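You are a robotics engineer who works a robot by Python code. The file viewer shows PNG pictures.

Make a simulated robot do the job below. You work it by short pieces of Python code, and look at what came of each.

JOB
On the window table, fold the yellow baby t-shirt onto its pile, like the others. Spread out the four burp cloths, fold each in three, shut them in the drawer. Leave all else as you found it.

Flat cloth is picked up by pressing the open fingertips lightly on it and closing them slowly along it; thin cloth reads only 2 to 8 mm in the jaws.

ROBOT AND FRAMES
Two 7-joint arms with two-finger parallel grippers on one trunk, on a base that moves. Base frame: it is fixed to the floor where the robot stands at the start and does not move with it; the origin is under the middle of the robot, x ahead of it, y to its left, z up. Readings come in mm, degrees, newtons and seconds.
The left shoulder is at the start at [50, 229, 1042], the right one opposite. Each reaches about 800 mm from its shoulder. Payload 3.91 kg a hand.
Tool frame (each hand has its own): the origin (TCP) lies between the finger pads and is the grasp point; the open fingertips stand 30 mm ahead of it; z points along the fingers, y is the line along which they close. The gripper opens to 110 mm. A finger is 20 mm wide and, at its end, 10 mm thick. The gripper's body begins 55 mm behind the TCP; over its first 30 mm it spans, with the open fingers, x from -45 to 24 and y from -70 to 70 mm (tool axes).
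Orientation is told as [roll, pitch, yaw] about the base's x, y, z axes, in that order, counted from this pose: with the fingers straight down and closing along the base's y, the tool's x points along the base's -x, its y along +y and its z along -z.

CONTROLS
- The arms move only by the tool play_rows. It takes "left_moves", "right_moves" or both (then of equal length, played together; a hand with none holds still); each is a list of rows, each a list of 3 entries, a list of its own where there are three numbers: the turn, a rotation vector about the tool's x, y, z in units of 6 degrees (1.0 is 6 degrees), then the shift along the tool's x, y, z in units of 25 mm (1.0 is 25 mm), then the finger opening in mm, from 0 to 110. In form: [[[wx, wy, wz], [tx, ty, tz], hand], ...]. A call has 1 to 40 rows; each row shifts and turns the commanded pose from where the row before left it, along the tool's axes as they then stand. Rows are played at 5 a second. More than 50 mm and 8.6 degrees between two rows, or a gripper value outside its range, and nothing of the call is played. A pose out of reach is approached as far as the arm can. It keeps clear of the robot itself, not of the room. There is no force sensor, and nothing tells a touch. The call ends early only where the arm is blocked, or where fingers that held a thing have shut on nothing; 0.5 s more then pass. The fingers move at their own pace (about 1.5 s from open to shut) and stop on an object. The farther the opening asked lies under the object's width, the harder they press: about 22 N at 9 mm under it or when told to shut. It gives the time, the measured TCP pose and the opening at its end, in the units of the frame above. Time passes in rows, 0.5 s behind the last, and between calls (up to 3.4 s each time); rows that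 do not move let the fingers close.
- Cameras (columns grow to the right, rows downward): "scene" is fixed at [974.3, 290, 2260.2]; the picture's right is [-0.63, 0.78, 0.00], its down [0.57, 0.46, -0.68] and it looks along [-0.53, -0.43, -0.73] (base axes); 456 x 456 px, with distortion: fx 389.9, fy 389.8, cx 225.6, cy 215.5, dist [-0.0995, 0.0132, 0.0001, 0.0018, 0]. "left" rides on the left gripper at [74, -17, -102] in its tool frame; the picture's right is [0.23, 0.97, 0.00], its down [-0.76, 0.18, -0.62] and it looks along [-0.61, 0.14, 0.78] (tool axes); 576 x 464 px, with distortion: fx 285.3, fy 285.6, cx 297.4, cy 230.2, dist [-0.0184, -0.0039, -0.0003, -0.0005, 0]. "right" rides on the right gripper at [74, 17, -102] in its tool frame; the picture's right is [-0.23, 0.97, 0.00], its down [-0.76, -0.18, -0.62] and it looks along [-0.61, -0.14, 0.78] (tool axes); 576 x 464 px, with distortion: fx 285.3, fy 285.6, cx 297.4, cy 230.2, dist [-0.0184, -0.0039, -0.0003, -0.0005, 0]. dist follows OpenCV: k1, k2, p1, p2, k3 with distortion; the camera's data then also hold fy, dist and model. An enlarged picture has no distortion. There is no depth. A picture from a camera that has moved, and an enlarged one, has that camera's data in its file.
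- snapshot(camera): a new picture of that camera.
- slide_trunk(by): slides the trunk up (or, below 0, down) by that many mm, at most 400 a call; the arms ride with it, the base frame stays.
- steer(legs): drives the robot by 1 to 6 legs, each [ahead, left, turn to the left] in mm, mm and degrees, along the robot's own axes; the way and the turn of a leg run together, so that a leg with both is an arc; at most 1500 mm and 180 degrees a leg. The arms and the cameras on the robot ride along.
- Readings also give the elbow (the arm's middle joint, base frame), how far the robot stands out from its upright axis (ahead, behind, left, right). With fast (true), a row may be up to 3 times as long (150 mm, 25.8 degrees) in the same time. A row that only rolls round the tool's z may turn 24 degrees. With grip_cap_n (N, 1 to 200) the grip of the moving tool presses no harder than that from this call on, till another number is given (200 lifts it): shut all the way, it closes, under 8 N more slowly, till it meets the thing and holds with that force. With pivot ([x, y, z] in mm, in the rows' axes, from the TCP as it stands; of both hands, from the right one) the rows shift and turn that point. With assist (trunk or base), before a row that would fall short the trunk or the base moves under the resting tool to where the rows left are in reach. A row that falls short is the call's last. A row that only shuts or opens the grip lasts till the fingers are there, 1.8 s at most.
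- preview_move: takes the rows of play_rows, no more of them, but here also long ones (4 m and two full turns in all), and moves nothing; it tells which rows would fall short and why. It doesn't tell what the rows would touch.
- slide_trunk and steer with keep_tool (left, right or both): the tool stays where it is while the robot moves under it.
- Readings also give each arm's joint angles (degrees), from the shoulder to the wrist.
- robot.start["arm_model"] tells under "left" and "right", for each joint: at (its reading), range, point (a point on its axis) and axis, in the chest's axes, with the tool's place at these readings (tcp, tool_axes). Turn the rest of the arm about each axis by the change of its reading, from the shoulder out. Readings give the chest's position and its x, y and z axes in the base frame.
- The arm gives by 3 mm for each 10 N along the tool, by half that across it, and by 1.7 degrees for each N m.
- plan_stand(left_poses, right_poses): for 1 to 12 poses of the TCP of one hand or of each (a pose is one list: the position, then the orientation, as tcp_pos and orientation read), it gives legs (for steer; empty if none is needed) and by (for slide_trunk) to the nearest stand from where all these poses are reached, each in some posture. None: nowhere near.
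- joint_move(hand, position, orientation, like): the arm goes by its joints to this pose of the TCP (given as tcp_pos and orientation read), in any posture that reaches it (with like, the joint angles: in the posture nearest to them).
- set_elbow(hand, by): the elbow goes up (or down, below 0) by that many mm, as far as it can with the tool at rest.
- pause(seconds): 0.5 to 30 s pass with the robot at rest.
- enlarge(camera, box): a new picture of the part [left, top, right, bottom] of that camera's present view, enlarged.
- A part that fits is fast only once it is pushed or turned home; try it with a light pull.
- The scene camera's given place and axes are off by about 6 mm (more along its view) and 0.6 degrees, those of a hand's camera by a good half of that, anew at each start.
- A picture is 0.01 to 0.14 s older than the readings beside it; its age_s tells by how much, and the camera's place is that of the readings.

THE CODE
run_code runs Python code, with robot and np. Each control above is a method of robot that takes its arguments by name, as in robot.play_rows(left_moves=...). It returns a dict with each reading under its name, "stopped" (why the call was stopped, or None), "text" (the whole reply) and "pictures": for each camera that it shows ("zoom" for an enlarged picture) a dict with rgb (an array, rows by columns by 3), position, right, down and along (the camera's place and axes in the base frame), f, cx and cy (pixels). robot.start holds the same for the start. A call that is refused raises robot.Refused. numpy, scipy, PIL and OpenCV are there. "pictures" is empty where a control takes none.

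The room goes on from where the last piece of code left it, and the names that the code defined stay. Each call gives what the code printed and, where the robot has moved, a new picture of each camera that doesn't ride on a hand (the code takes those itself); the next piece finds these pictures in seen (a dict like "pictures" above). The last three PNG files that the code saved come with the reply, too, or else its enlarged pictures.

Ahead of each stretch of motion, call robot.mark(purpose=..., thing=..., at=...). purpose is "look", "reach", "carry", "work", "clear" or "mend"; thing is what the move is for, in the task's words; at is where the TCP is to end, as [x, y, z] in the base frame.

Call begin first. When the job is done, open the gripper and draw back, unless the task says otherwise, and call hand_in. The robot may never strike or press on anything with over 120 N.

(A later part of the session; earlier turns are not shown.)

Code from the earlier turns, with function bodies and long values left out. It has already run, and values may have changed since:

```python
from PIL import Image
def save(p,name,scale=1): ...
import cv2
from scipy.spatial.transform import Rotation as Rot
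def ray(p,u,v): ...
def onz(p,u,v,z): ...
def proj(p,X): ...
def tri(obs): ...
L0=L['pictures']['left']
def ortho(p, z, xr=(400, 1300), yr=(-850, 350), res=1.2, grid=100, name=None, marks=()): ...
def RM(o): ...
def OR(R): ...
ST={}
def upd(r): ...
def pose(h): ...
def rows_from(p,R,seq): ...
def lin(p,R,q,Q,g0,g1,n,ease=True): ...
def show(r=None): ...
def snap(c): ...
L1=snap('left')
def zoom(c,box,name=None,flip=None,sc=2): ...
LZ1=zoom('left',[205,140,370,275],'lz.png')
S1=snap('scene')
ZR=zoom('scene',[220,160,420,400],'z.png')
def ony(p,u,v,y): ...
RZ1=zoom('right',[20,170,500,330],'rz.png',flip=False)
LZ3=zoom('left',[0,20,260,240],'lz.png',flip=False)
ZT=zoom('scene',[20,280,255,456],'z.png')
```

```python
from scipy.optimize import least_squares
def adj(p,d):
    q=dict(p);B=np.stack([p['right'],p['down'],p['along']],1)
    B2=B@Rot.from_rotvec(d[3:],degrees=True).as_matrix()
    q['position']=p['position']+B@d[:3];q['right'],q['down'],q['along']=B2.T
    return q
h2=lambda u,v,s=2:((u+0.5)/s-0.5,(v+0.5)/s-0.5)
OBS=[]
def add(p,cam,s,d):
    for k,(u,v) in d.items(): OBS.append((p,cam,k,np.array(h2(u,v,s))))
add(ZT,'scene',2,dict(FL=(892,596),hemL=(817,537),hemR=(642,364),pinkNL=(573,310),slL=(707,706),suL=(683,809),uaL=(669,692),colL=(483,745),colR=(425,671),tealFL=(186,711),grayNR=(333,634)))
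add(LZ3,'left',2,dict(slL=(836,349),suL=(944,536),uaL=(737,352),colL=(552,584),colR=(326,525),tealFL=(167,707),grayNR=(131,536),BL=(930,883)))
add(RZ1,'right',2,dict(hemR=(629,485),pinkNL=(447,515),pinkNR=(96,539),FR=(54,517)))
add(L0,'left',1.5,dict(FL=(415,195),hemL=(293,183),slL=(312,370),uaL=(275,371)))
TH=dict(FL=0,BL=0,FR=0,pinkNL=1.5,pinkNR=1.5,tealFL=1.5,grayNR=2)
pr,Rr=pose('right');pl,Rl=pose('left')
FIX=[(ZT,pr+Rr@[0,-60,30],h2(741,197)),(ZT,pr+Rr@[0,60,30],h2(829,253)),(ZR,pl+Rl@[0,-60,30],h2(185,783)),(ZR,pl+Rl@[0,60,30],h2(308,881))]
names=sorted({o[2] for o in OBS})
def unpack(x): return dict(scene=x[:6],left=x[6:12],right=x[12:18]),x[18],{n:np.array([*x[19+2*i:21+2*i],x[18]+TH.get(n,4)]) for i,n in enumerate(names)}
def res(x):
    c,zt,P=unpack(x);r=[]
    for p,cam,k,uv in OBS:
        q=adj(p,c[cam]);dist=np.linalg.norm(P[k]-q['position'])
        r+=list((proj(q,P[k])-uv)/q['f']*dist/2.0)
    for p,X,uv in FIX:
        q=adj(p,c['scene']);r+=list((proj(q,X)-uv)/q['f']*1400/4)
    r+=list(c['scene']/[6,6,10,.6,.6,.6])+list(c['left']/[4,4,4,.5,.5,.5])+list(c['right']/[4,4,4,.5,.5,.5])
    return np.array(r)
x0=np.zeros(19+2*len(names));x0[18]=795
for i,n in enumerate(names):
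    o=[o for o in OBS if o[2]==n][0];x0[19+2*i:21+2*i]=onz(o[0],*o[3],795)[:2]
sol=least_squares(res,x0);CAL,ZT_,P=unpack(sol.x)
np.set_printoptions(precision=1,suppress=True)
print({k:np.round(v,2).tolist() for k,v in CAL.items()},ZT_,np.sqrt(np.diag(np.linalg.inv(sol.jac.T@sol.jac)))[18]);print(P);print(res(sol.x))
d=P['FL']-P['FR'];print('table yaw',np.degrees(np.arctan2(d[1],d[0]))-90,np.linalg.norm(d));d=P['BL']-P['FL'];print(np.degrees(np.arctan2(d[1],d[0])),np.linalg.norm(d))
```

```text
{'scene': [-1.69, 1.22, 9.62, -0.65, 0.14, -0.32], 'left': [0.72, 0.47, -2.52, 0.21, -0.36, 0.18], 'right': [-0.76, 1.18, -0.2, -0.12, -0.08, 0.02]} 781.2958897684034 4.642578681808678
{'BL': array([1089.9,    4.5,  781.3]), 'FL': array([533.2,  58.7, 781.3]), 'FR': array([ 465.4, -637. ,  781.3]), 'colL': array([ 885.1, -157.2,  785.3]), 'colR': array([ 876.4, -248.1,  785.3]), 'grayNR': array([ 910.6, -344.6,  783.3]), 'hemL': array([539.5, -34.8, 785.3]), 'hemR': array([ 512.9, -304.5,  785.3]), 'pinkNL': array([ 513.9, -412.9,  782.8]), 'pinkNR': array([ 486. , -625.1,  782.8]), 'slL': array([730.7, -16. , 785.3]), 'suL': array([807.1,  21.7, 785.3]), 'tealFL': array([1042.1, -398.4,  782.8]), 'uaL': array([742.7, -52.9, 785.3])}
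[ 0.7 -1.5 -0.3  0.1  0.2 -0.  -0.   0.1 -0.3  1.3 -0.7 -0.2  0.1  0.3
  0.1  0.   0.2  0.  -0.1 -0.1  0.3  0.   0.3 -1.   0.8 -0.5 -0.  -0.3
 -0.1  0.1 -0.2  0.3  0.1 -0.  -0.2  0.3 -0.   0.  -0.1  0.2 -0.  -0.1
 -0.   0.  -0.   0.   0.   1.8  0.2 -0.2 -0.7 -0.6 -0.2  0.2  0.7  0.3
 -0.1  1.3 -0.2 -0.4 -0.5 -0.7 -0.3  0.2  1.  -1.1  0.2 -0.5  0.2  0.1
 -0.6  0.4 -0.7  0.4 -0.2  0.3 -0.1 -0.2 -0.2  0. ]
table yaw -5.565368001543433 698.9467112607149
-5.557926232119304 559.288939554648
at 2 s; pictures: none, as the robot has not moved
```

```python
TY=-5.56;TO=np.array([533.2,58.7,781.3]);TR=Rot.from_euler('z',TY,degrees=True).as_matrix()
def T(u,v,h=0): return TO+TR@np.array([u,v,h],float)
def iT(X): return (np.array(X,float)-TO)@TR
def C(p,cam): return adj(p,CAL[cam])
def csnap(c): return C(snap(c),c)
def czoom(c,box,name=None,**k): return C(zoom(c,box,name,**k),c)
def tor(p,h=2,ur=(-60,620),vr=(-760,300),res=1.0,grid=50,name=None,marks=(),lines=()):
    us=np.arange(ur[1],ur[0],-res);vs=np.arange(vr[1],vr[0],-res)
    V,U=np.meshgrid(vs,us)
    X=TO+np.stack([U.ravel(),V.ravel(),np.full(U.size,h)],-1)@TR.T
    uv=proj(p,X).astype(np.float32)
    im=np.ascontiguousarray(cv2.remap(p['rgb'],uv[:,0].reshape(U.shape),uv[:,1].reshape(U.shape),cv2.INTER_CUBIC))
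    px=lambda u,v:(int(round((vr[1]-v)/res)),int(round((ur[1]-u)/res)))
    if grid:
        ov=im.copy()
        U_=range(int(np.ceil(ur[0]/grid))*grid,int(ur[1])+1,grid);V_=range(int(np.ceil(vr[0]/grid))*grid,int(vr[1])+1,grid)
        for u in U_: cv2.line(ov,px(u,vr[1]),px(u,vr[0]),(0,0,255),1)
        for v in V_: cv2.line(ov,px(ur[1],v),px(ur[0],v),(0,0,255),1)
        im=cv2.addWeighted(ov,0.25,im,0.75,0)
        for u in U_: cv2.putText(im,str(u),(2,px(u,0)[1]-2),0,0.42,(255,0,0),1,cv2.LINE_AA)
        for v in V_: cv2.putText(im,str(v),(px(0,v)[0]+2,12),0,0.42,(255,0,0),1,cv2.LINE_AA)
    for m in marks: cv2.drawMarker(im,px(m[0],m[1]),(255,0,0),cv2.MARKER_CROSS,10,1)
    for l in lines: cv2.polylines(im,[np.array([px(*a[:2]) for a in l],np.int32)],False,(255,0,255),1,cv2.LINE_AA)
    if name: Image.fromarray(im).save(name)
    return im
def ont(p,u,v,h=0,s=2): return iT(onz(p,*h2(u,v,s),TO[2]+h))
tor(C(ZT,'scene'),4,vr=(-760,60),res=0.8,name='o.png')
for k,v in P.items(): print(k,iT(v))
cz=C(ZT,'scene')
for n,uv in dict(slR=(486,458),suR=(402,482),uaR=(494,494),tealNL=(379,551),pinkFL=(358,484),pinkFR=(257,346),tealNR=(232,364),tealFR=(47,498)).items(): print(n,ont(cz,*uv,4))
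cl=C(LZ1,'left')
print('shelf corner',iT(tri([(cz,*h2(672,848)),(cl,*h2(996,812))])[0]))
for hh in (0,10):
  print([ont(cl,*uv,hh) for uv in[(996,812),(82,553),(405,133),(1072,278)]])
for n,uv in dict(wfl=(308,518),wfr=(820,640),gfl=(325,435),gfr=(835,550),gbr=(890,285),gbl=(485,193),c1=(292,367),c2=(387,237)).items(): print(n,[ont(cl,*uv,hh) for hh in (3,25,40,50)])
cr=C(RZ1,'right')
print('handle',iT(tri([(cz,*h2(648,347)),(cr,*h2(553,357))])[0]),iT(tri([(cz,*h2(715,411)),(cr,*h2(745,341))])[0]))
def onu(p,a,b,u,s=2):
    r=ray(p,*h2(a,b,s))[0]@TR;o=iT(p['position']);return o+r*((u-o[0])/r[0])
for u in(0,10,20): print(u,[onu(cr,*uv,u) for uv in[(558,400),(748,381),(275,390),(650,353),(650,437)]])
print('legs',ont(cr,468,141,-781),ont(cr,445,143,-781),ont(cr,868,87,-781),ont(cr,895,84,-781))
```

```text
BL [559.3  -0.   -0. ]
FL [ 0. -0. -0.]
FR [  -0.1 -699.    -0. ]
colL [ 371.1 -180.8    4. ]
colR [ 371.3 -272.1    4. ]
grayNR [ 414.7 -364.9    2. ]
hemL [ 15.4 -92.5   4. ]
hemR [  15.  -363.5    4. ]
pinkNL [  26.5 -471.3    1.5]
pinkNR [  19.3 -685.2    1.5]
slL [203.8 -55.3   4. ]
suL [276.2 -10.3   4. ]
tealFL [ 550.8 -405.6    1.5]
uaL [219.3 -90.8   4. ]
slR [ 202.5 -400.6    4. ]
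suR [ 280.2 -442.5    4. ]
uaR [ 220.1 -363.5    4. ]
tealNL [ 337.7 -399.7    4. ]
pinkFL [ 313.8 -473.5    4. ]
pinkFR [ 304.8 -687.8    4. ]
tealNR [ 335.8 -688.3    4. ]
tealFR [ 549.2 -691.2    4. ]
shelf corner [273.1 122.8 210.2]
[array([549.3, 365.1,   0. ]), array([514.7,   0.5,   0. ]), array([286. ,  67.7,   0. ]), array([270.1, 251.4,   0. ])]
[array([533.1, 356.9,  10. ]), array([499.4,   1.7,  10. ]), array([276.7,  67.2,  10. ]), array([261.2, 246.2,  10. ])]
wfl [array([459. ,  71.2,   3. ]), array([428.4,  69.9,  25. ]), array([407.5,  69. ,  40. ]), array([393.6,  68.4,  50. ])]
wfr [array([458.5, 253. ,   3. ]), array([427.9, 241.2,  25. ]), array([407.1, 233.1,  40. ]), array([393.2, 227.8,  50. ])]
gfl [array([413.7,  69.1,   3. ]), array([385.7,  67.9,  25. ]), array([366.7,  67.1,  40. ]), array([353.9,  66.6,  50. ])]
gfr [array([407.4, 237.8,   3. ]), array([379.8, 226.9,  25. ]), array([361. , 219.4,  40. ]), array([348.4, 214.4,  50. ])]
gbr [array([288.1, 205.3,   3. ]), array([267.4, 196.3,  25. ]), array([253.2, 190.1,  40. ]), array([243.8, 186. ,  50. ])]
gbl [array([296.,  92.,   3.]), array([274.8,  89.5,  25. ]), array([260.4,  87.8,  40. ]), array([250.7,  86.6,  50. ])]
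c1 [array([385.7,  54.2,   3. ]), array([359.3,  53.9,  25. ]), array([341.3,  53.7,  40. ]), array([329.4,  53.5,  50. ])]
c2 [array([321.8,  70.5,   3. ]), array([299.1,  69.2,  25. ]), array([283.7,  68.3,  40. ]), array([273.4,  67.8,  50. ])]
handle [ -24.7 -407.3  -72. ] [ -24.5 -291.3  -66.5]
0 [array([   0. , -408.4,  -61.8]), array([   0. , -291.7,  -60.4]), array([   0. , -616.9, -109.6]), array([   0. , -352.1, -103.1]), array([   0. , -350. ,  -17.6])]
10 [array([  10. , -412.6,  -75.6]), array([  10. , -291.1,  -74.1]), array([  10. , -629.9, -125.4]), array([  10. , -354. , -118.6]), array([  10. , -351.8,  -29.6])]
20 [array([  20. , -416.9,  -89.4]), array([  20. , -290.4,  -87.9]), array([  20. , -643. , -141.2]), array([  20. , -355.9, -134.2]), array([  20. , -353.6,  -41.5])]
legs [  23.2 -650.3 -781. ] [  21.4 -685.7 -781. ] [  27.3  -56.2 -781. ] [  28.4  -18.  -781. ]
at 2 s; pictures: o.png
```

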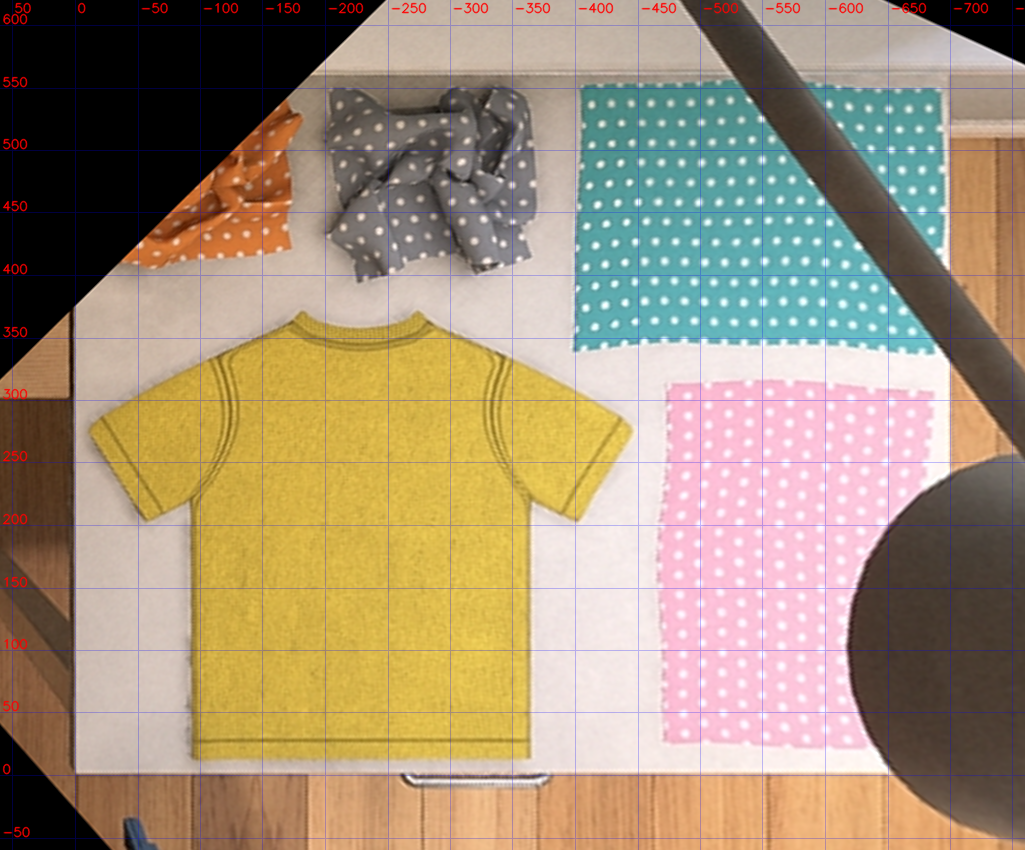

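```python
fl=lambda u,v:(1151-u,921-v)
print('shelf corner',iT(tri([(cz,*h2(672,848)),(cl,*h2(*fl(996,812)))])[0]))
for hh in (0,10):
  print([ont(cl,*fl(*uv),hh) for uv in[(996,812),(82,553),(405,133),(1072,278)]])
for n,uv in dict(wfl=(308,518),wfr=(820,640),gfl=(325,435),gfr=(835,550),gbr=(890,285),gbl=(485,193),c1=(292,367),c2=(387,237)).items(): print(n,[ont(cl,*fl(*uv),hh) for hh in (3,25,40,50)])
tor(cl,42,ur=(250,600),vr=(-30,320),res=0.4,name='o.png');
```

```text
shelf corner [302.5   4.9  -0.8]
[array([301.9,   4.4,   0. ]), array([303. , 267.8,   0. ]), array([573. , 267.1,   0. ]), array([574.6,   3.6,   0. ])]
[array([292.2,   5.5,  10. ]), array([293.2, 262.1,  10. ]), array([556.3, 261.4,  10. ]), array([557.8,   4.7,  10. ])]
wfl [array([338.6, 212.2,   3. ]), array([315. , 202.8,  25. ]), array([298.9, 196.3,  40. ]), array([288.1, 192.1,  50. ])]
wfr [array([344.8,  58.9,   3. ]), array([320.8,  58.3,  25. ]), array([304.4,  57.9,  40. ]), array([293.5,  57.6,  50. ])]
gfl [array([377.3, 222.4,   3. ]), array([351.4, 212.4,  25. ]), array([333.8, 205.6,  40. ]), array([322., 201.,  50.])]
gfr [array([384.7,  61.4,   3. ]), array([358.4,  60.6,  25. ]), array([340.5,  60.1,  40. ]), array([328.5,  59.8,  50. ])]
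gbr [array([537. ,  66.9,   3. ]), array([501.9,  65.8,  25. ]), array([478. ,  65.1,  40. ]), array([462.1,  64.6,  50. ])]
gbl [array([537.4, 221.9,   3. ]), array([502.3, 211.9,  25. ]), array([478.4, 205.1,  40. ]), array([462.5, 200.5,  50. ])]
c1 [array([406.4, 245.8,   3. ]), array([378.8, 234.4,  25. ]), array([360.1, 226.7,  40. ]), array([347.5, 221.5,  50. ])]
c2 [array([493.3, 245.1,   3. ]), array([460.7, 233.7,  25. ]), array([438.5, 226. ,  40. ]), array([423.8, 220.8,  50. ])]
at 2 s; pictures: o.png
```

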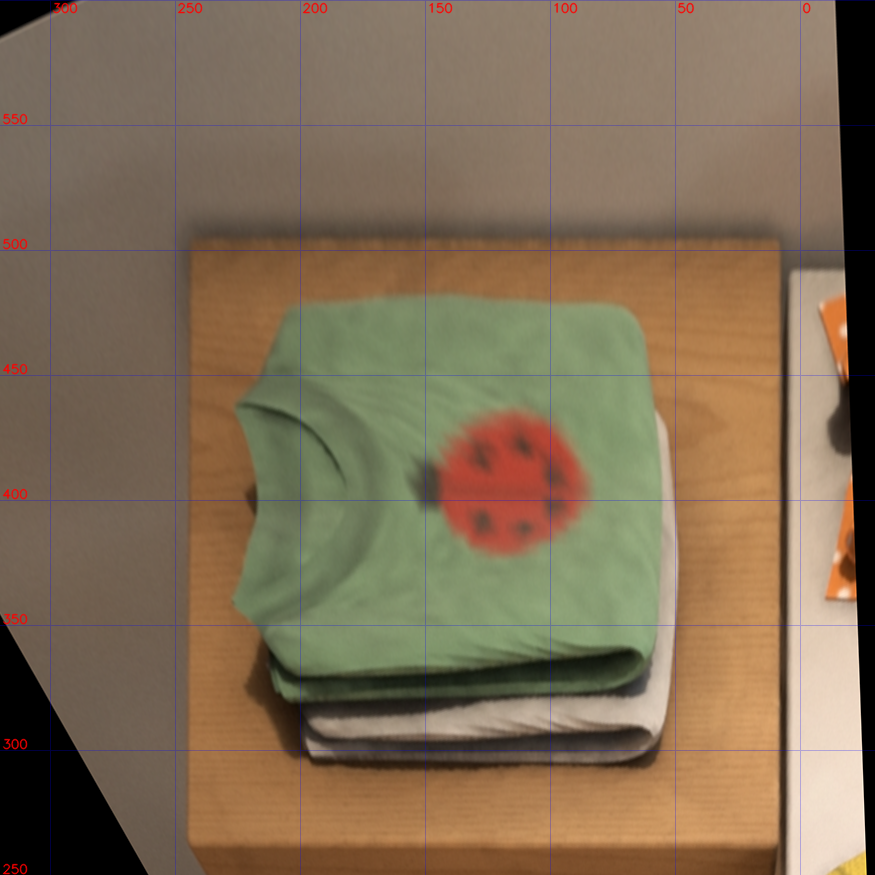

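```python
AM=robot.start['arm_model']
def rod(a,t):
    K=np.array([[0,-a[2],a[1]],[a[2],0,-a[0]],[-a[1],a[0],0]]);return np.eye(3)+np.sin(t)*K+(1-np.cos(t))*K@K
MD={h:dict(at=np.array(AM[h]['at']),pt=np.array(AM[h]['point']),ax=np.array([np.array(a)/np.linalg.norm(a) for a in AM[h]['axis']]),rg=np.array(AM[h]['range']),tcp=np.array(AM[h]['tcp']),R=np.array(AM[h]['tool_axes']).T) for h in AM}
def fk(h,q):
    m=MD[h];R=np.eye(3);t=np.zeros(3);pts=[];axs=[]
    for i in range(7):
        pts.append(R@m['pt'][i]+t);axs.append(R@m['ax'][i])
        Ri=rod(m['ax'][i],np.radians(q[i]-m['at'][i]));t=t+R@(m['pt'][i]-Ri@m['pt'][i]);R=R@Ri
    return R@m['tcp']+t,R@m['R'],np.array(pts),np.array(axs)
def ik(h,p,R,q0,it=80):
    m=MD[h];q=np.array(q0,float);lo=m['rg'][:,0]+2;hi=m['rg'][:,1]-2
    for k in range(it):
        a,B,pts,axs=fk(h,q);e=np.r_[p-a,200*Rot.from_matrix(R@B.T).as_rotvec()]
        if np.linalg.norm(e)<0.5: break
        J=np.vstack([np.cross(axs,a-pts).T,200*axs.T])
        act=np.ones(7,bool)
        for _ in range(3):
            Ja=J*act;dq=np.degrees(Ja.T@np.linalg.solve(Ja@Ja.T+300*np.eye(6),e))
            bad=((q<=lo+1e-6)&(dq<0))|((q>=hi-1e-6)&(dq>0))
            if not bad.any(): break
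            act&=~bad
        q=np.clip(q+dq*min(1,12/np.abs(dq).max()),lo,hi)
    return q,np.linalg.norm(e)
def TRM(roll=0,pitch=0,yaw=0): return TR@RM([roll,pitch,yaw])
def tochest(stand,p,R):
    u,v,hd,z=stand;B=TR@Rot.from_euler('z',hd,degrees=True).as_matrix();o=T(u,v);o[2]=z
    return B.T@(p-o),B.T@R
def chk(stand,h,poses,q0=None):
    q=np.array(ST[h+'_joint angles'] if q0 is None else q0);out=[]
    for p,R in poses:
        q,e=ik(h,*tochest(stand,p,R),q);out.append((e,q.copy()))
    return out
a,B,pts,_=fk('left',ST['left_joint angles']);print(a+ST['chest position'],OR(B),pts[3]+ST['chest position'])
for st in[(-290,-227,0,1041),(-260,-227,0,1041),(-260,-227,0,1100)]:
    print(st)
    for nm,h,ps in[('farL','left',[(T(245,-45,30),TRM()),(T(245,-150,140),TRM(0,0,0)),(T(245,-260,45),TRM(-30,0,0))]),('nearR','right',[(T(35,-105,30),TRM()),(T(35,-200,40),TRM(-30,0,0))]),('sh','left',[(T(335,-165,30),TRM(0,0,0)),(T(335,-165,30),TRM(0,0,-90)),(T(180,-165,180),TRM(0,0,-90)),(T(40,-165,50),TRM(0,0,-90))])]:
        for e,q in chk(st,h,ps): print(' ',nm,round(e),q.round())
```

```text
[ 570.3  130.6 1090.3] [ -0.  -17.7  -0.1] [ 308.1  331.7 1180.6]
(-290, -227, 0, 1041)
  farL 0 [  94.   33. -104.   81.  -85.   79. -133.]
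  farL 0 [ 103.   18.  -98.   73.  -77.   90. -126.]
  farL 0 [  85.   17.  -91.   73.  -76.   62. -129.]
  nearR 0 [  94.   -7. -100.   94.  -87.   79.  -80.]
  nearR 0 [  99.   -9. -108.   93.  -77.  100.  -81.]
  sh 0 [  89.   -2. -101.   30.  -81.   84. -149.]
  sh 123 [ 115.    4. -145.   87.  -94.   32. -170.]
  sh 90 [  90.   23.  -71.  101.  -92.  109. -170.]
  sh 14 [ 100.   27. -104.  125.  -90.   78. -170.]
(-260, -227, 0, 1041)
  farL 0 [  95.   37. -105.   90.  -86.   79. -128.]
  farL 0 [ 104.   22.  -98.   83.  -77.   89. -120.]
  farL 0 [  85.   20.  -92.   82.  -78.   60. -123.]
  nearR 0 [  94.   -8. -100.   98.  -87.   78.  -75.]
  nearR 0 [ 100.  -10. -107.   98.  -75.   99.  -76.]
  sh 0 [  91.    7. -102.   49.  -82.   82. -138.]
  sh 112 [ 117.    4. -145.   92.  -93.   33. -170.]
  sh 71 [  88.   21.  -67.  106.  -91.  113. -170.]
  sh 0 [  89.   29.  -93.  129.  -93.   88. -170.]
(-260, -227, 0, 1100)
  farL 0 [  89.   36. -107.   88.  -90.   72. -128.]
  farL 0 [  99.   22. -100.   84.  -81.   84. -119.]
  farL 0 [  79.   19.  -94.   79.  -82.   55. -126.]
  nearR 0 [  87.   -9. -105.   96.  -95.   76.  -75.]
  nearR 0 [  91.  -11. -112.   95.  -83.   97.  -75.]
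  sh 0 [  85.    5. -103.   45.  -84.   77. -140.]
  sh 104 [ 109.    3. -145.   87.  -97.   33. -170.]
  sh 73 [ 105.   27.  -98.  109.  -86.   86. -170.]
  sh 0 [  91.   26. -108.  126. -100.   76. -169.]
at 2 s; pictures: none, as the robot has not moved
```

```python
def stand_now():
    x,y,hd=ST['robot x, y, heading'];q=iT([x,y,0]);return np.array([q[0],q[1],hd-TY,ST['chest position'][2]])
def leg_to(u,v,hd,frm=None):
    s=stand_now() if frm is None else frm
    th=np.radians(hd-s[2]);a=np.radians(s[2]);d=np.array([u-s[0],v-s[1]])
    d=np.array([[np.cos(a),np.sin(a)],[-np.sin(a),np.cos(a)]])@d
    if abs(th)>1e-4:
        V=np.array([[np.sin(th),np.cos(th)-1],[1-np.cos(th),np.sin(th)]])/th;d=np.linalg.solve(V,d)
    return [float(d[0]),float(d[1]),float(np.degrees(th))]
def tpose(h):
    p,R=pose(h);return iT(p),OR(TR.T@R)
def show(r=None):
    if r is not None and r.get('stopped'): print('STOPPED',r['stopped'])
    for h in('left','right'):
        p,o=tpose(h);print(h,p,o,'g',ST[h+'_grip_width'],'j',np.round(ST[h+'_joint angles']).astype(int),'el',iT(ST[h+'_elbow']).round())
    print('stand',stand_now(),'t',ST['time_s'])
lg=leg_to(-280,-227,0);print(lg)
robot.mark(purpose='reach',thing='the yellow baby t-shirt',at=T(245,-45,80).tolist())
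r=upd(robot.steer(legs=[lg]));show(r);print(r['text'])
L2=snap('left');R2=snap('right')
def both(a,b,name='h.png',sc=1.3):
    im=np.hstack([a['rgb'][::-1,::-1],b['rgb'][::-1,::-1]]);Image.fromarray(im).resize((int(im.shape[1]*sc),int(im.shape[0]*sc)),Image.LANCZOS).save(name)
both(L2,R2)
```

```text
[239.1411950863157, -125.99728413614743, -5.359999999999999]
left [285.4 -91.4 308.8] [  0.  -17.7   0.2] g 109.9 j [ 119   23  -94   69  -81   94 -134] el [ 22. 109. 400.]
right [  56.  -462.2  165.2] [0.  0.3 0.2] g 109.9 j [ 110   64  -92  128  -73   98 -116] el [ -88. -723.  311.]
stand [-286.7 -224.7    0.5 1041.6] t 3.8
time_s: 3.8
left_tcp_pos: [808.4, -59.9, 1090.1]
left_orientation: [0.0, -17.7, -5.4]
left_grip_width: 109.9
left_joint angles: [118.6, 23.0, -93.8, 69.1, -80.8, 94.0, -134.0]
left_elbow: [566.0, 165.0, 1181.0]
right_tcp_pos: [544.2, -406.8, 946.5]
right_orientation: [0.0, 0.3, -5.4]
right_grip_width: 109.9
right_joint angles: [109.5, 64.2, -91.6, 127.6, -73.1, 97.5, -115.5]
right_elbow: [376.0, -652.0, 1091.9]
trunk travel left (down, up): [-261.0, 242.0]
robot x, y, heading: [226.1, -137.2, -5.1]
stands out: [600.0, 300.0, 400.0, 560.0]
chest position: [228.8, -136.4, 1041.6]
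chest axes: [[0.9957, -0.0931, -0.0003], [0.0931, 0.9957, 0.0002], [0.0003, -0.0002, 1.0]]
at 4 s; pictures: scene, h.png
```

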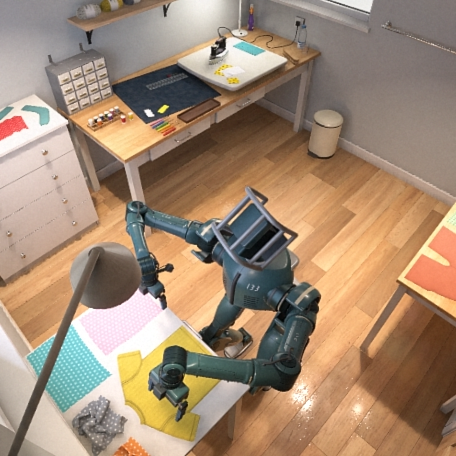

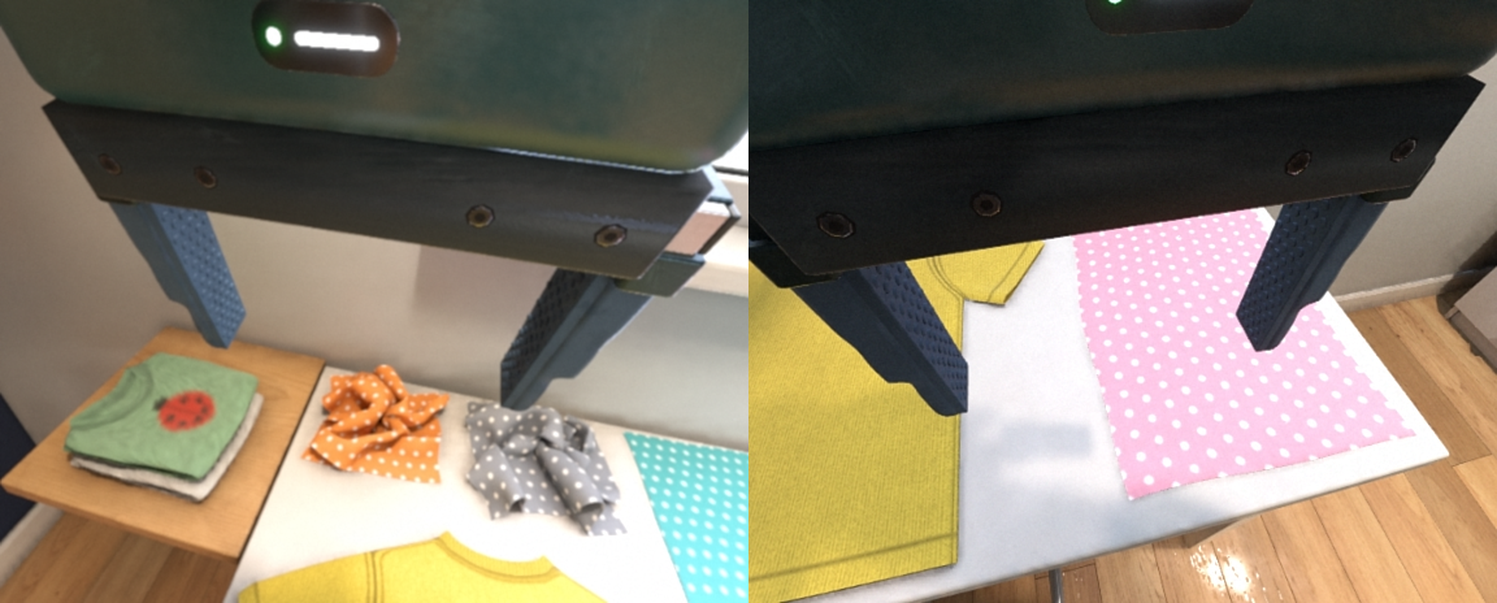

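```python
LZ4=zoom('left',[60,0,360,200],'a.png',flip=False)
LZ5=zoom('left',[360,20,576,220],'b.png',flip=False)
RZ2=zoom('right',[20,10,470,300],'c.png',flip=False)
```

```text
at 4 s; pictures: a.png, b.png, c.png
```

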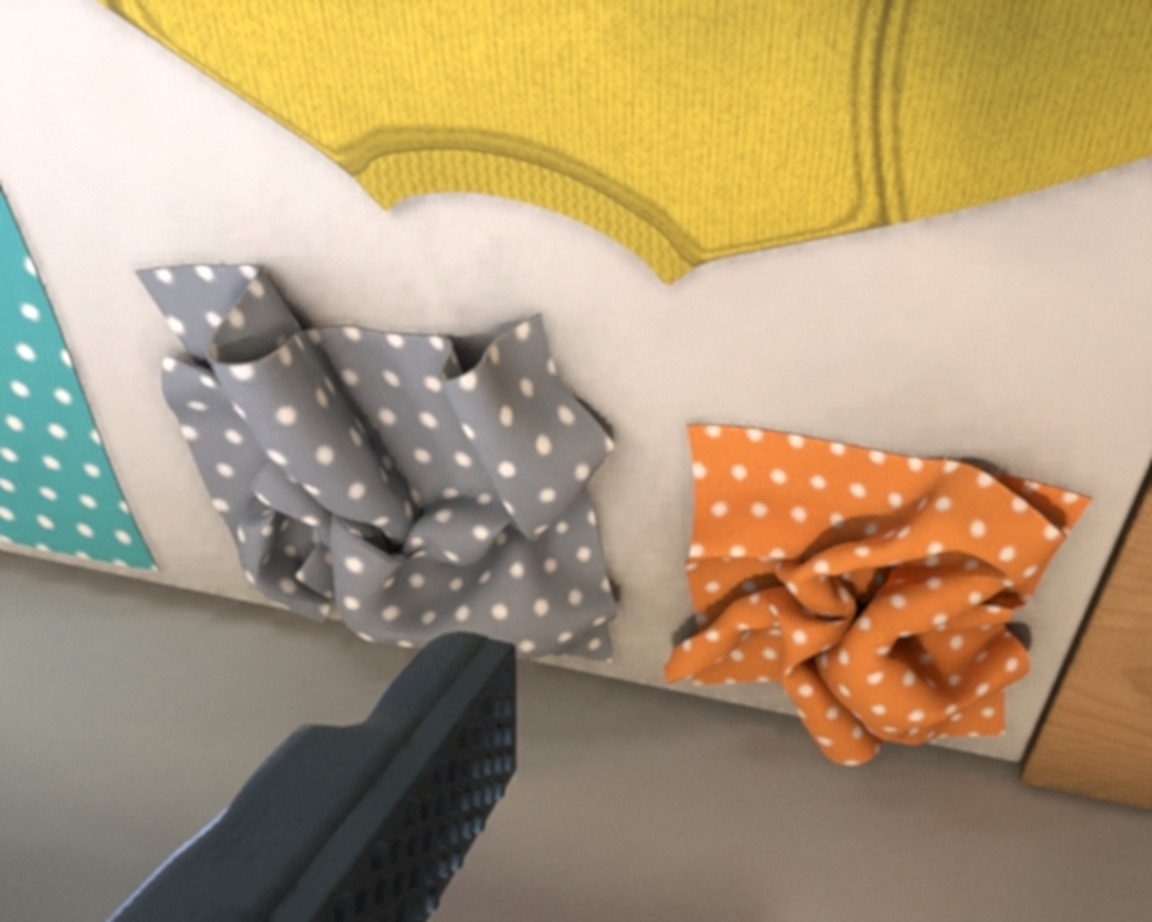

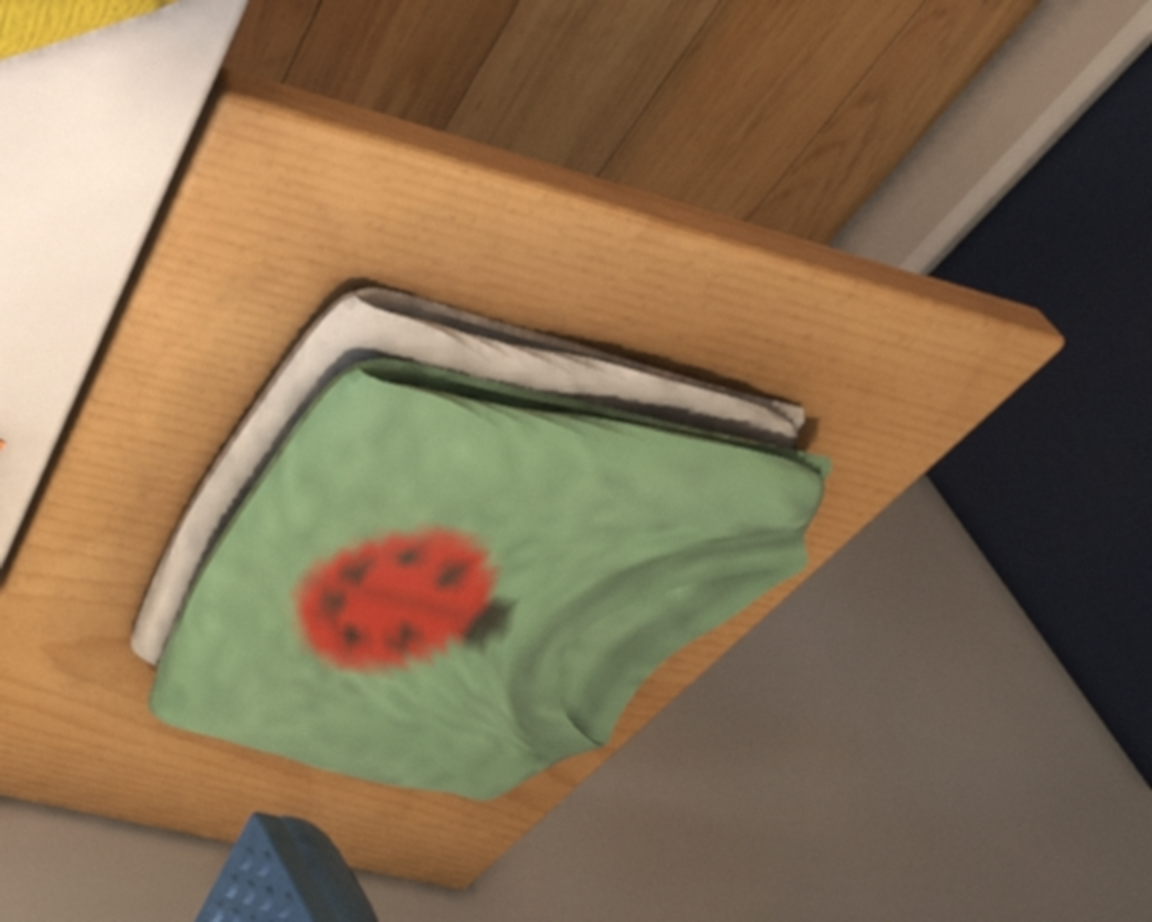

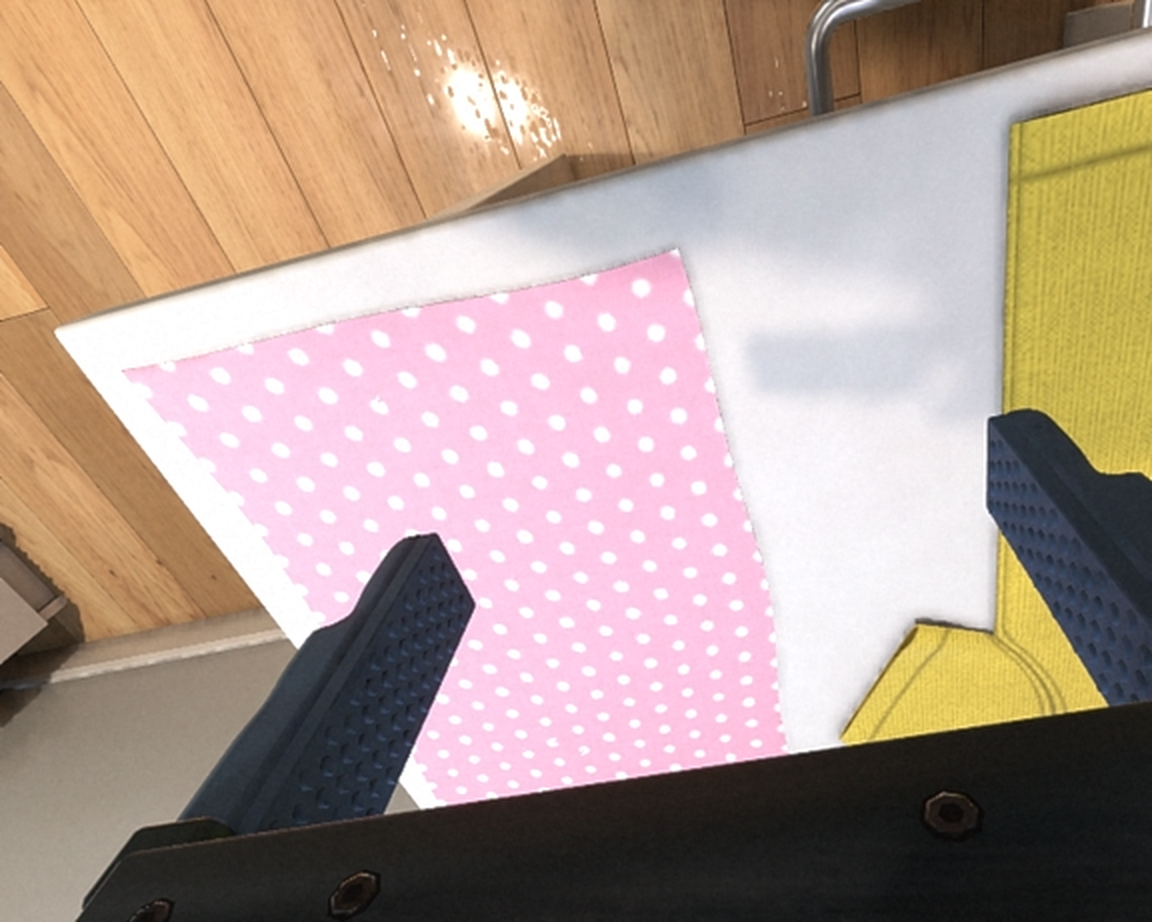

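```python
add(LZ4,'left',2,dict(colL=(669,283),colR=(388,210),tealFL=(158,569),grayNR=(135,271),BL=(1017,761)))
add(RZ2,'right',2,dict(hemR=(1011,125),pinkNL=(678,249),pinkNR=(121,370),FR=(54,329),slR=(918,624),uaR=(995,633),suR=(841,738)))
add(ZT,'scene',2,dict(slR=(486,458),suR=(402,484),uaR=(494,494)))
def fit():
    global names,sol,CAL,ZT_,P
    names=sorted({o[2] for o in OBS})
    x0=np.zeros(19+2*len(names));x0[18]=781
    for i,n in enumerate(names):
        o=[o for o in OBS if o[2]==n][0];x0[19+2*i:21+2*i]=onz(o[0],*o[3],781)[:2]
    sol=least_squares(res,x0,loss='soft_l1');CAL,ZT_,P=unpack(sol.x)
    print({k:np.round(v,2).tolist() for k,v in CAL.items()},ZT_,np.sqrt(np.diag(np.linalg.inv(sol.jac.T@sol.jac)))[18]);print({k:iT(v) for k,v in P.items()});print(res(sol.x)*2)
fit()
pr,Rr=pose('right');pl,Rl=pose('left')
for pic,nm in((RZ2,'raw'),(C(RZ2,'right'),'cal')):
    print(nm,[proj(pic,pr+Rr@[x,y,30])*2+.5 for y in(55,-55) for x in(10,-10)])
for pic,nm in((LZ4,'raw'),(C(LZ4,'left'),'cal')):
    print(nm,[proj(pic,pl+Rl@[x,-55,30])*2+.5 for x in(10,-10)])
c1=C(LZ1,'left');c5=C(LZ5,'left')
for n,a,b in[('c1',(292,367),(806,563)),('c2',(387,237),(603,744)),('spot',(642,383),(452,574)),('spot2',(718,340),(352,636)),('gfr',(826,546),(360,368)),('wfl',(308,510),(803,408)),('shelf',(82,553),(1064,342))]:
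    X,e=tri([(c1,*h2(*fl(*a))),(c5,*h2(*b))]);print(n,iT(X),e)
```

```text
{'scene': [-1.26, -0.14, 10.74, -0.75, 0.07, -0.42], 'left': [0.01, -0.41, -4.08, 0.11, -0.1, 0.1], 'right': [-1.72, 1.65, -0.31, -0.12, 0.28, -0.27]} 780.8015629626938 3.592191664751602
{'BL': array([561.5,   1.6,  -0.5]), 'FL': array([ 1.1,  0.6, -0.5]), 'FR': array([   3.9, -697.9,   -0.5]), 'colL': array([ 372. , -179.6,    3.5]), 'colR': array([ 372.3, -270.9,    3.5]), 'grayNR': array([ 415.8, -363.6,    1.5]), 'hemL': array([ 15.5, -92.2,   3.5]), 'hemR': array([  16.6, -362.2,    3.5]), 'pinkNL': array([  28.1, -470. ,    1. ]), 'pinkNR': array([  22.1, -683.5,    1. ]), 'slL': array([204.1, -54.5,   3.5]), 'slR': array([ 204.8, -398.8,    3.5]), 'suL': array([276.5,  -9.4,   3.5]), 'suR': array([ 281.6, -441.2,    3.5]), 'tealFL': array([ 552.4, -403.5,    1. ]), 'uaL': array([219.6, -90.1,   3.5]), 'uaR': array([ 221.2, -362.4,    3.5])}
[ 1.  -2.3 -0.4 -0.4  0.5  0.5  0.1  0.5 -0.6  2.5 -1.4 -0.4  0.2  0.2
  0.1  0.   0.4  0.1 -0.3  0.6  0.5 -0.   1.  -1.5  1.8 -0.6  0.2 -0.3
 -0.   0.4 -0.1  0.7  0.8 -0.  -0.4  0.5 -0.6  0.5 -0.2  0.6 -0.1 -0.6
  0.1 -0.6  0.4  0.4 -0.2  5.4  0.6  0.1 -1.5 -1.2 -0.5  0.3 -0.1 -0.2
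 -0.3 -0.2 -1.1 -0.8  0.1  0.1  0.6 -0.2 -0.4 -0.2 -0.2  0.2 -0.1  0.4
 -0.5 -0.2 -0.8 -1.8  0.   0.3  1.8  2.1 -0.4  1.2 -0.  -2.3  0.2 -0.1
  1.8  0.1  0.2  2.2 -0.3 -1.  -1.1 -1.5 -0.4 -0.   2.1 -2.5  0.2 -1.4
  0.  -0.2 -2.   0.5 -0.4  0.4 -0.9  0.8 -0.2 -0.5  1.1 -1.1]
raw [array([981.7, 418.9]), array([981.6, 509. ]), array([452.3, 531.8]), array([491.6, 604.9])]
cal [array([987.2, 410.9]), array([985.9, 501.4]), array([457.4, 521.5]), array([495.7, 595.3])]
raw [array([515.3, 634. ]), array([515.5, 768.8])]
cal [array([528.7, 649.2]), array([528.1, 779.2])]
c1 [365.7 231.5  35.6] [0.7, 0.7]
c2 [452.9 233.8  30.8] [0.9, 0.9]
spot [397.1 130.3  37.4] [0.4, 0.4]
spot2 [427.1 113.6  38.6] [0.6, 0.6]
gfr [343.5  64.   37.4] [0.2, 0.2]
wfl [335.4 212.8   7.8] [0.4, 0.4]
shelf [301.9 269.9   0.9] [0.9, 0.9]
at 4 s; pictures: none, as the robot has not moved
```

```python
from scipy.interpolate import PchipInterpolator
def tipnow(h):
    p,R=pose(h);return np.r_[iT(p+30*R[:,2]),OR(TR.T@R)]
def K2P(k):
    R=TRM(*k[3:6]);return T(*k[:3])-30*R[:,2],R
KEY={h:np.r_[tipnow(h),110.] for h in('left','right')}   # commanded fingertip key: u,v,h,roll,pitch,yaw,grip
def sync(h,g=None):
    k=tipnow(h)
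    k[5]+=360*round((KEY[h][5]-k[5])/360)
    KEY[h]=np.r_[k,KEY[h][6] if g is None else g]
def spl(h,keys,start=None):
    # keys: list of (nrows,[u,v,h,roll,pitch,yaw,grip]); eased in and out
    k0=KEY[h] if start is None else np.array(start,float)
    ts=np.r_[0,np.cumsum([n for n,_ in keys])];Y=np.array([k0]+[k for _,k in keys],float)
    f=PchipInterpolator(np.r_[-1,ts,ts[-1]+1],np.vstack([Y[0],Y,Y[-1]]),axis=0)
    t=np.arange(1,ts[-1]+1);out=f(t)
    if len(keys)==1: out=0.5*out+0.5*(Y[0]+np.outer(t/ts[-1],Y[1]-Y[0]))
    out[:,6]=np.interp(t,ts,Y[:,6])
    return out
def mkrows(h,K,frm=None):
    p,R=K2P(KEY[h]) if frm is None else frm
    rows=rows_from(p,R,[(*K2P(k),float(np.clip(k[6],0,110))) for k in K])
    mt=max(np.linalg.norm(r[1])*25 for r in rows);mw=max(np.linalg.norm(r[0])*6 if np.linalg.norm(r[0][:2])>1e-3 else 0 for r in rows)
    return rows,mt,mw
def go(left=None,right=None,prev=False,quiet=False,**kw):
    Ks={h:np.array(K,float) for h,K in(('left',left),('right',right)) if K is not None}
    n=max(len(K) for K in Ks.values());args={}
    for h in Ks:
        K=Ks[h];K=np.vstack([K]+[K[-1:]]*(n-len(K)));Ks[h]=K
        rows,mt,mw=mkrows(h,K);args[h+'_moves']=rows
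        if not quiet: print(h,n,'rows, max step',round(mt,1),round(mw,1))
    pv=robot.preview_move(**args)['text']
    if prev or 'every row is in reach' not in pv:
        print('PREVIEW:',pv)
        if prev or not kw.pop('anyway',False): return None
    kw.pop('anyway',None)
    r=upd(robot.play_rows(**args,**kw))
    for h in Ks:
        KEY[h]=Ks[h][-1].copy()
        e=tipnow(h)-KEY[h][:6];e[3:]=(e[3:]+180)%360-180
        print(h,'tip',tipnow(h),'err',e,'g',ST[h+'_grip_width'])
    if r.get('stopped'): print('STOPPED',r['stopped']);print(r['text'])
    return r
def mark(p,th,k): robot.mark(purpose=p,thing=th,at=[float(a) for a in K2P(np.array(k,float))[0]])
SH='the yellow baby t-shirt'
kl=[268,-42,16,0,0,0,34];kr=[30,-114,16,0,0,0,32]
mark('reach',SH,kl)
r=go(left=spl('left',[(12,kl)]),right=spl('right',[(7,[38,-220,75,0,0,0,50]),(5,kr)]))
show(r)
L3=snap('left');R3=snap('right');both(L3,R3)
im=np.hstack([tor(L3,4,ur=(180,360),vr=(-140,40),res=0.35,grid=20,marks=[(268,-25),(268,-59)]),tor(R3,4,ur=(-50,130),vr=(-200,-20),res=0.35,grid=20,marks=[(30,-98),(30,-130)])]);Image.fromarray(im).save('o.png')
```

```text
left 12 rows, max step 27.8 1.8
right 12 rows, max step 47.8 0.1
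left tip [269.  -42.4  16.   -0.1   0.   -0.1] err [ 1.  -0.4  0.  -0.1  0.  -0.1] g 34.3
right tip [  29.6 -113.8   15.8    0.     0.     0.1] err [-0.4  0.2 -0.2  0.   0.   0.1] g 32.4
left [269.  -42.3  46. ] [-0.1  0.  -0.1] g 34.3 j [  95   31 -103   76  -83   81 -136] el [ 41. 149. 281.]
right [  29.6 -113.8   45.8] [0.  0.  0.1] g 32.4 j [  96   -5 -100   98  -85   79  -78] el [  74. -407.  291.]
stand [-286.1 -225.     0.5 1041.9] t 6.7
at 7 s; pictures: scene, h.png, o.png
```

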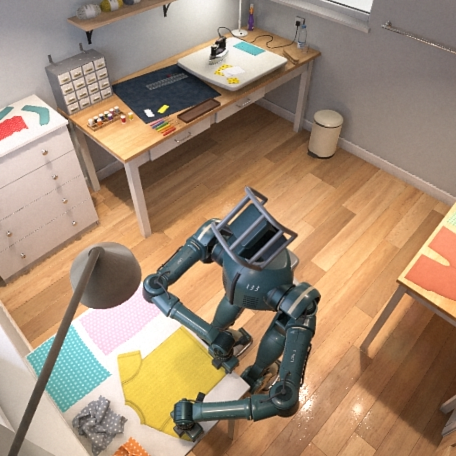

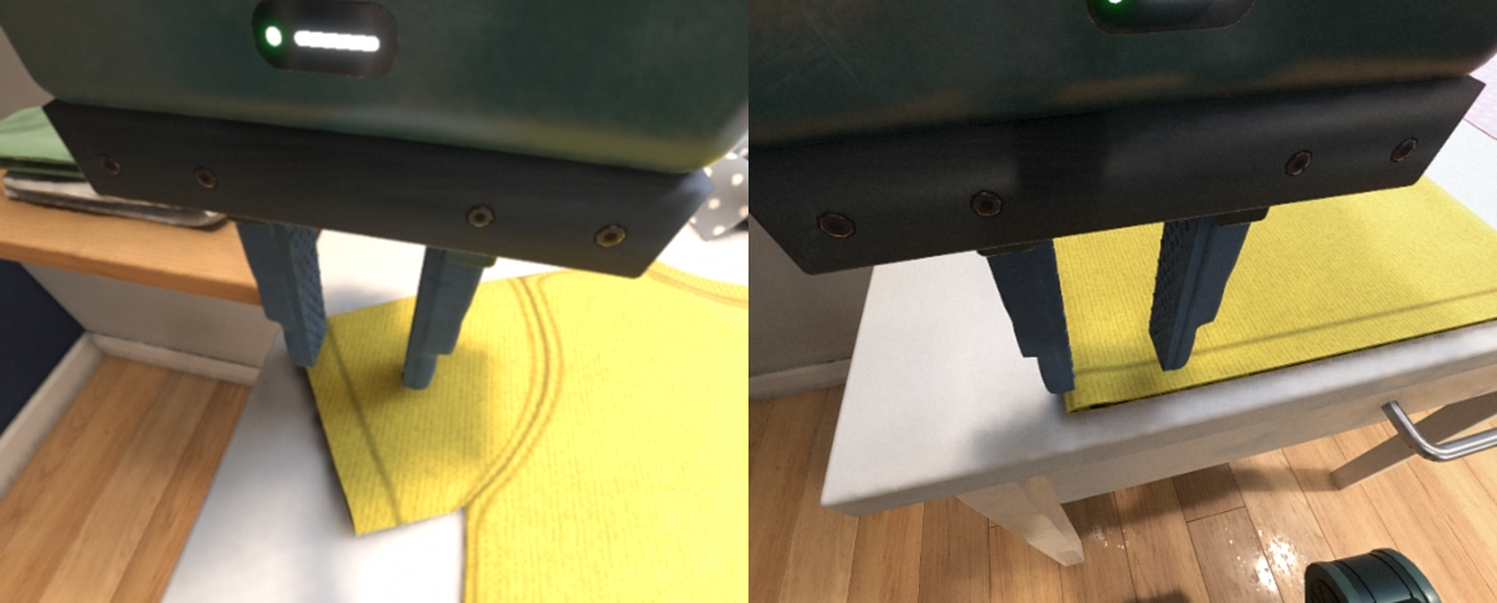

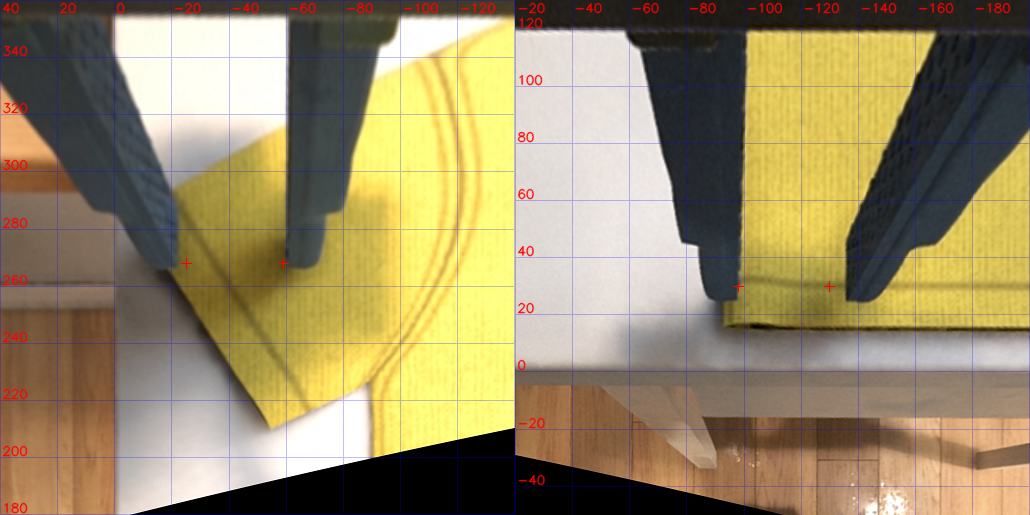

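```python
mark('reach',SH,[270,-42,0,0,0,0,34])
r=go(left=spl('left',[(3,[270,-42,2,0,0,0,34])]),right=spl('right',[(3,[30,-114,2,0,0,0,32])]),quiet=True)
r=go(left=spl('left',[(1,[270,-42,-1,0,0,0,34])]),right=spl('right',[(1,[30,-114,-1,0,0,0,32])]),quiet=True)
a=zoom('left',[190,110,400,280]);b=zoom('right',[190,110,400,280]);both(a,b)
```

```text
left tip [270.3 -42.1   5.6   0.   -0.1  -0.1] err [ 0.3 -0.1  3.6  0.  -0.1 -0.1] g 34.3
right tip [  29.7 -114.3    2.5   -0.    -0.1    0.1] err [-0.3 -0.3  0.5  0.  -0.1  0.1] g 32.4
left tip [270.4 -42.2   5.5   0.   -0.2  -0.1] err [ 0.4 -0.2  6.5  0.  -0.2 -0.1] g 34.3
right tip [  29.2 -114.3    0.2    0.1   -0.1    0.1] err [-0.8 -0.3  1.2  0.1 -0.1  0.1] g 32.4
at 8 s; pictures: scene, h.png
```

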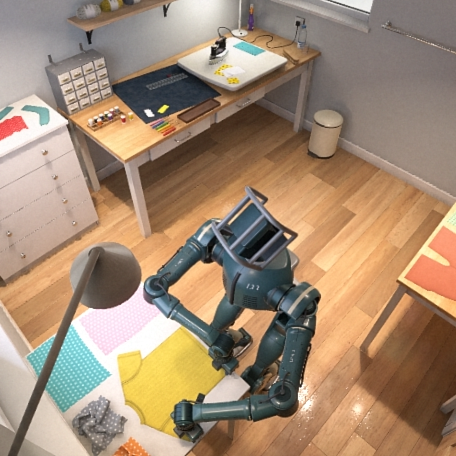

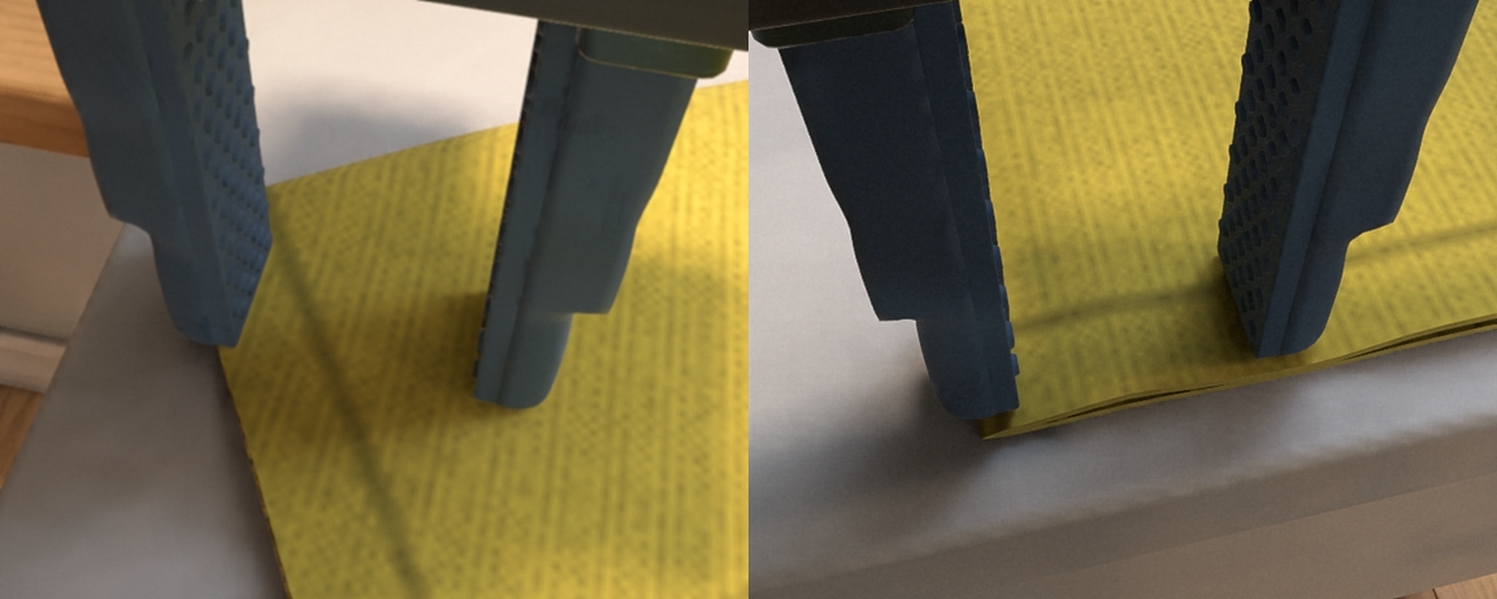

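```python
r=go(left=spl('left',[(1,[270,-42,3,0,0,0,34])]),right=spl('right',[(1,[30,-114,-2.2,0,0,0,32])]),quiet=True)
```

```text
left tip [270.3 -42.3   5.7   0.1  -0.1  -0.1] err [ 0.3 -0.3  2.7  0.1 -0.1 -0.1] g 34.3
right tip [  29.8 -113.9   -0.4    0.     0.     0.1] err [-0.2  0.1  1.8  0.   0.   0.1] g 32.4
at 8 s; pictures: scene
```

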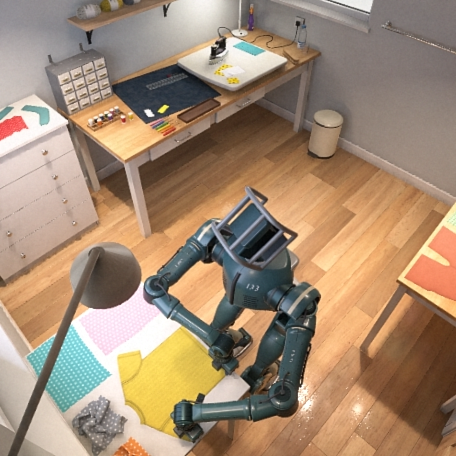

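```python
def closing(h,shift=(0,0),n=None,dz=0):
    k=KEY[h].copy();g0=k[6]
    if n is None: n=max(2,int(round((g0-13)/4.5)))
    gs=list(np.linspace(g0,13,n+1)[1:])+[0,0,0];out=[]
    for i,g in enumerate(gs):
        s=min(1,(g0-max(g,5))/(g0-5));q=k.copy();q[0]+=shift[0]*s;q[1]+=shift[1]*s;q[2]+=dz*s;q[6]=g;out.append(q)
    return np.array(out)
mark('work',SH,[270,-54,3,0,0,0,0])
r=go(left=closing('left',(0,-12),5),right=closing('right',(0,-11),5),quiet=True)
def hands(name='h.png',box=[160,80,430,290]):
    a=zoom('left',box);b=zoom('right',box);both(a,b,name);return a,b
hands();
```

```text
left tip [271.2 -53.4   6.    0.2  -0.3  -0. ] err [ 1.2  0.6  3.   0.2 -0.3 -0. ] g 5.0
right tip [  29.  -124.    -0.2    0.1   -0.1    0.3] err [-1.   1.   2.   0.1 -0.1  0.3] g 5.3
at 11 s; pictures: scene, h.png
```

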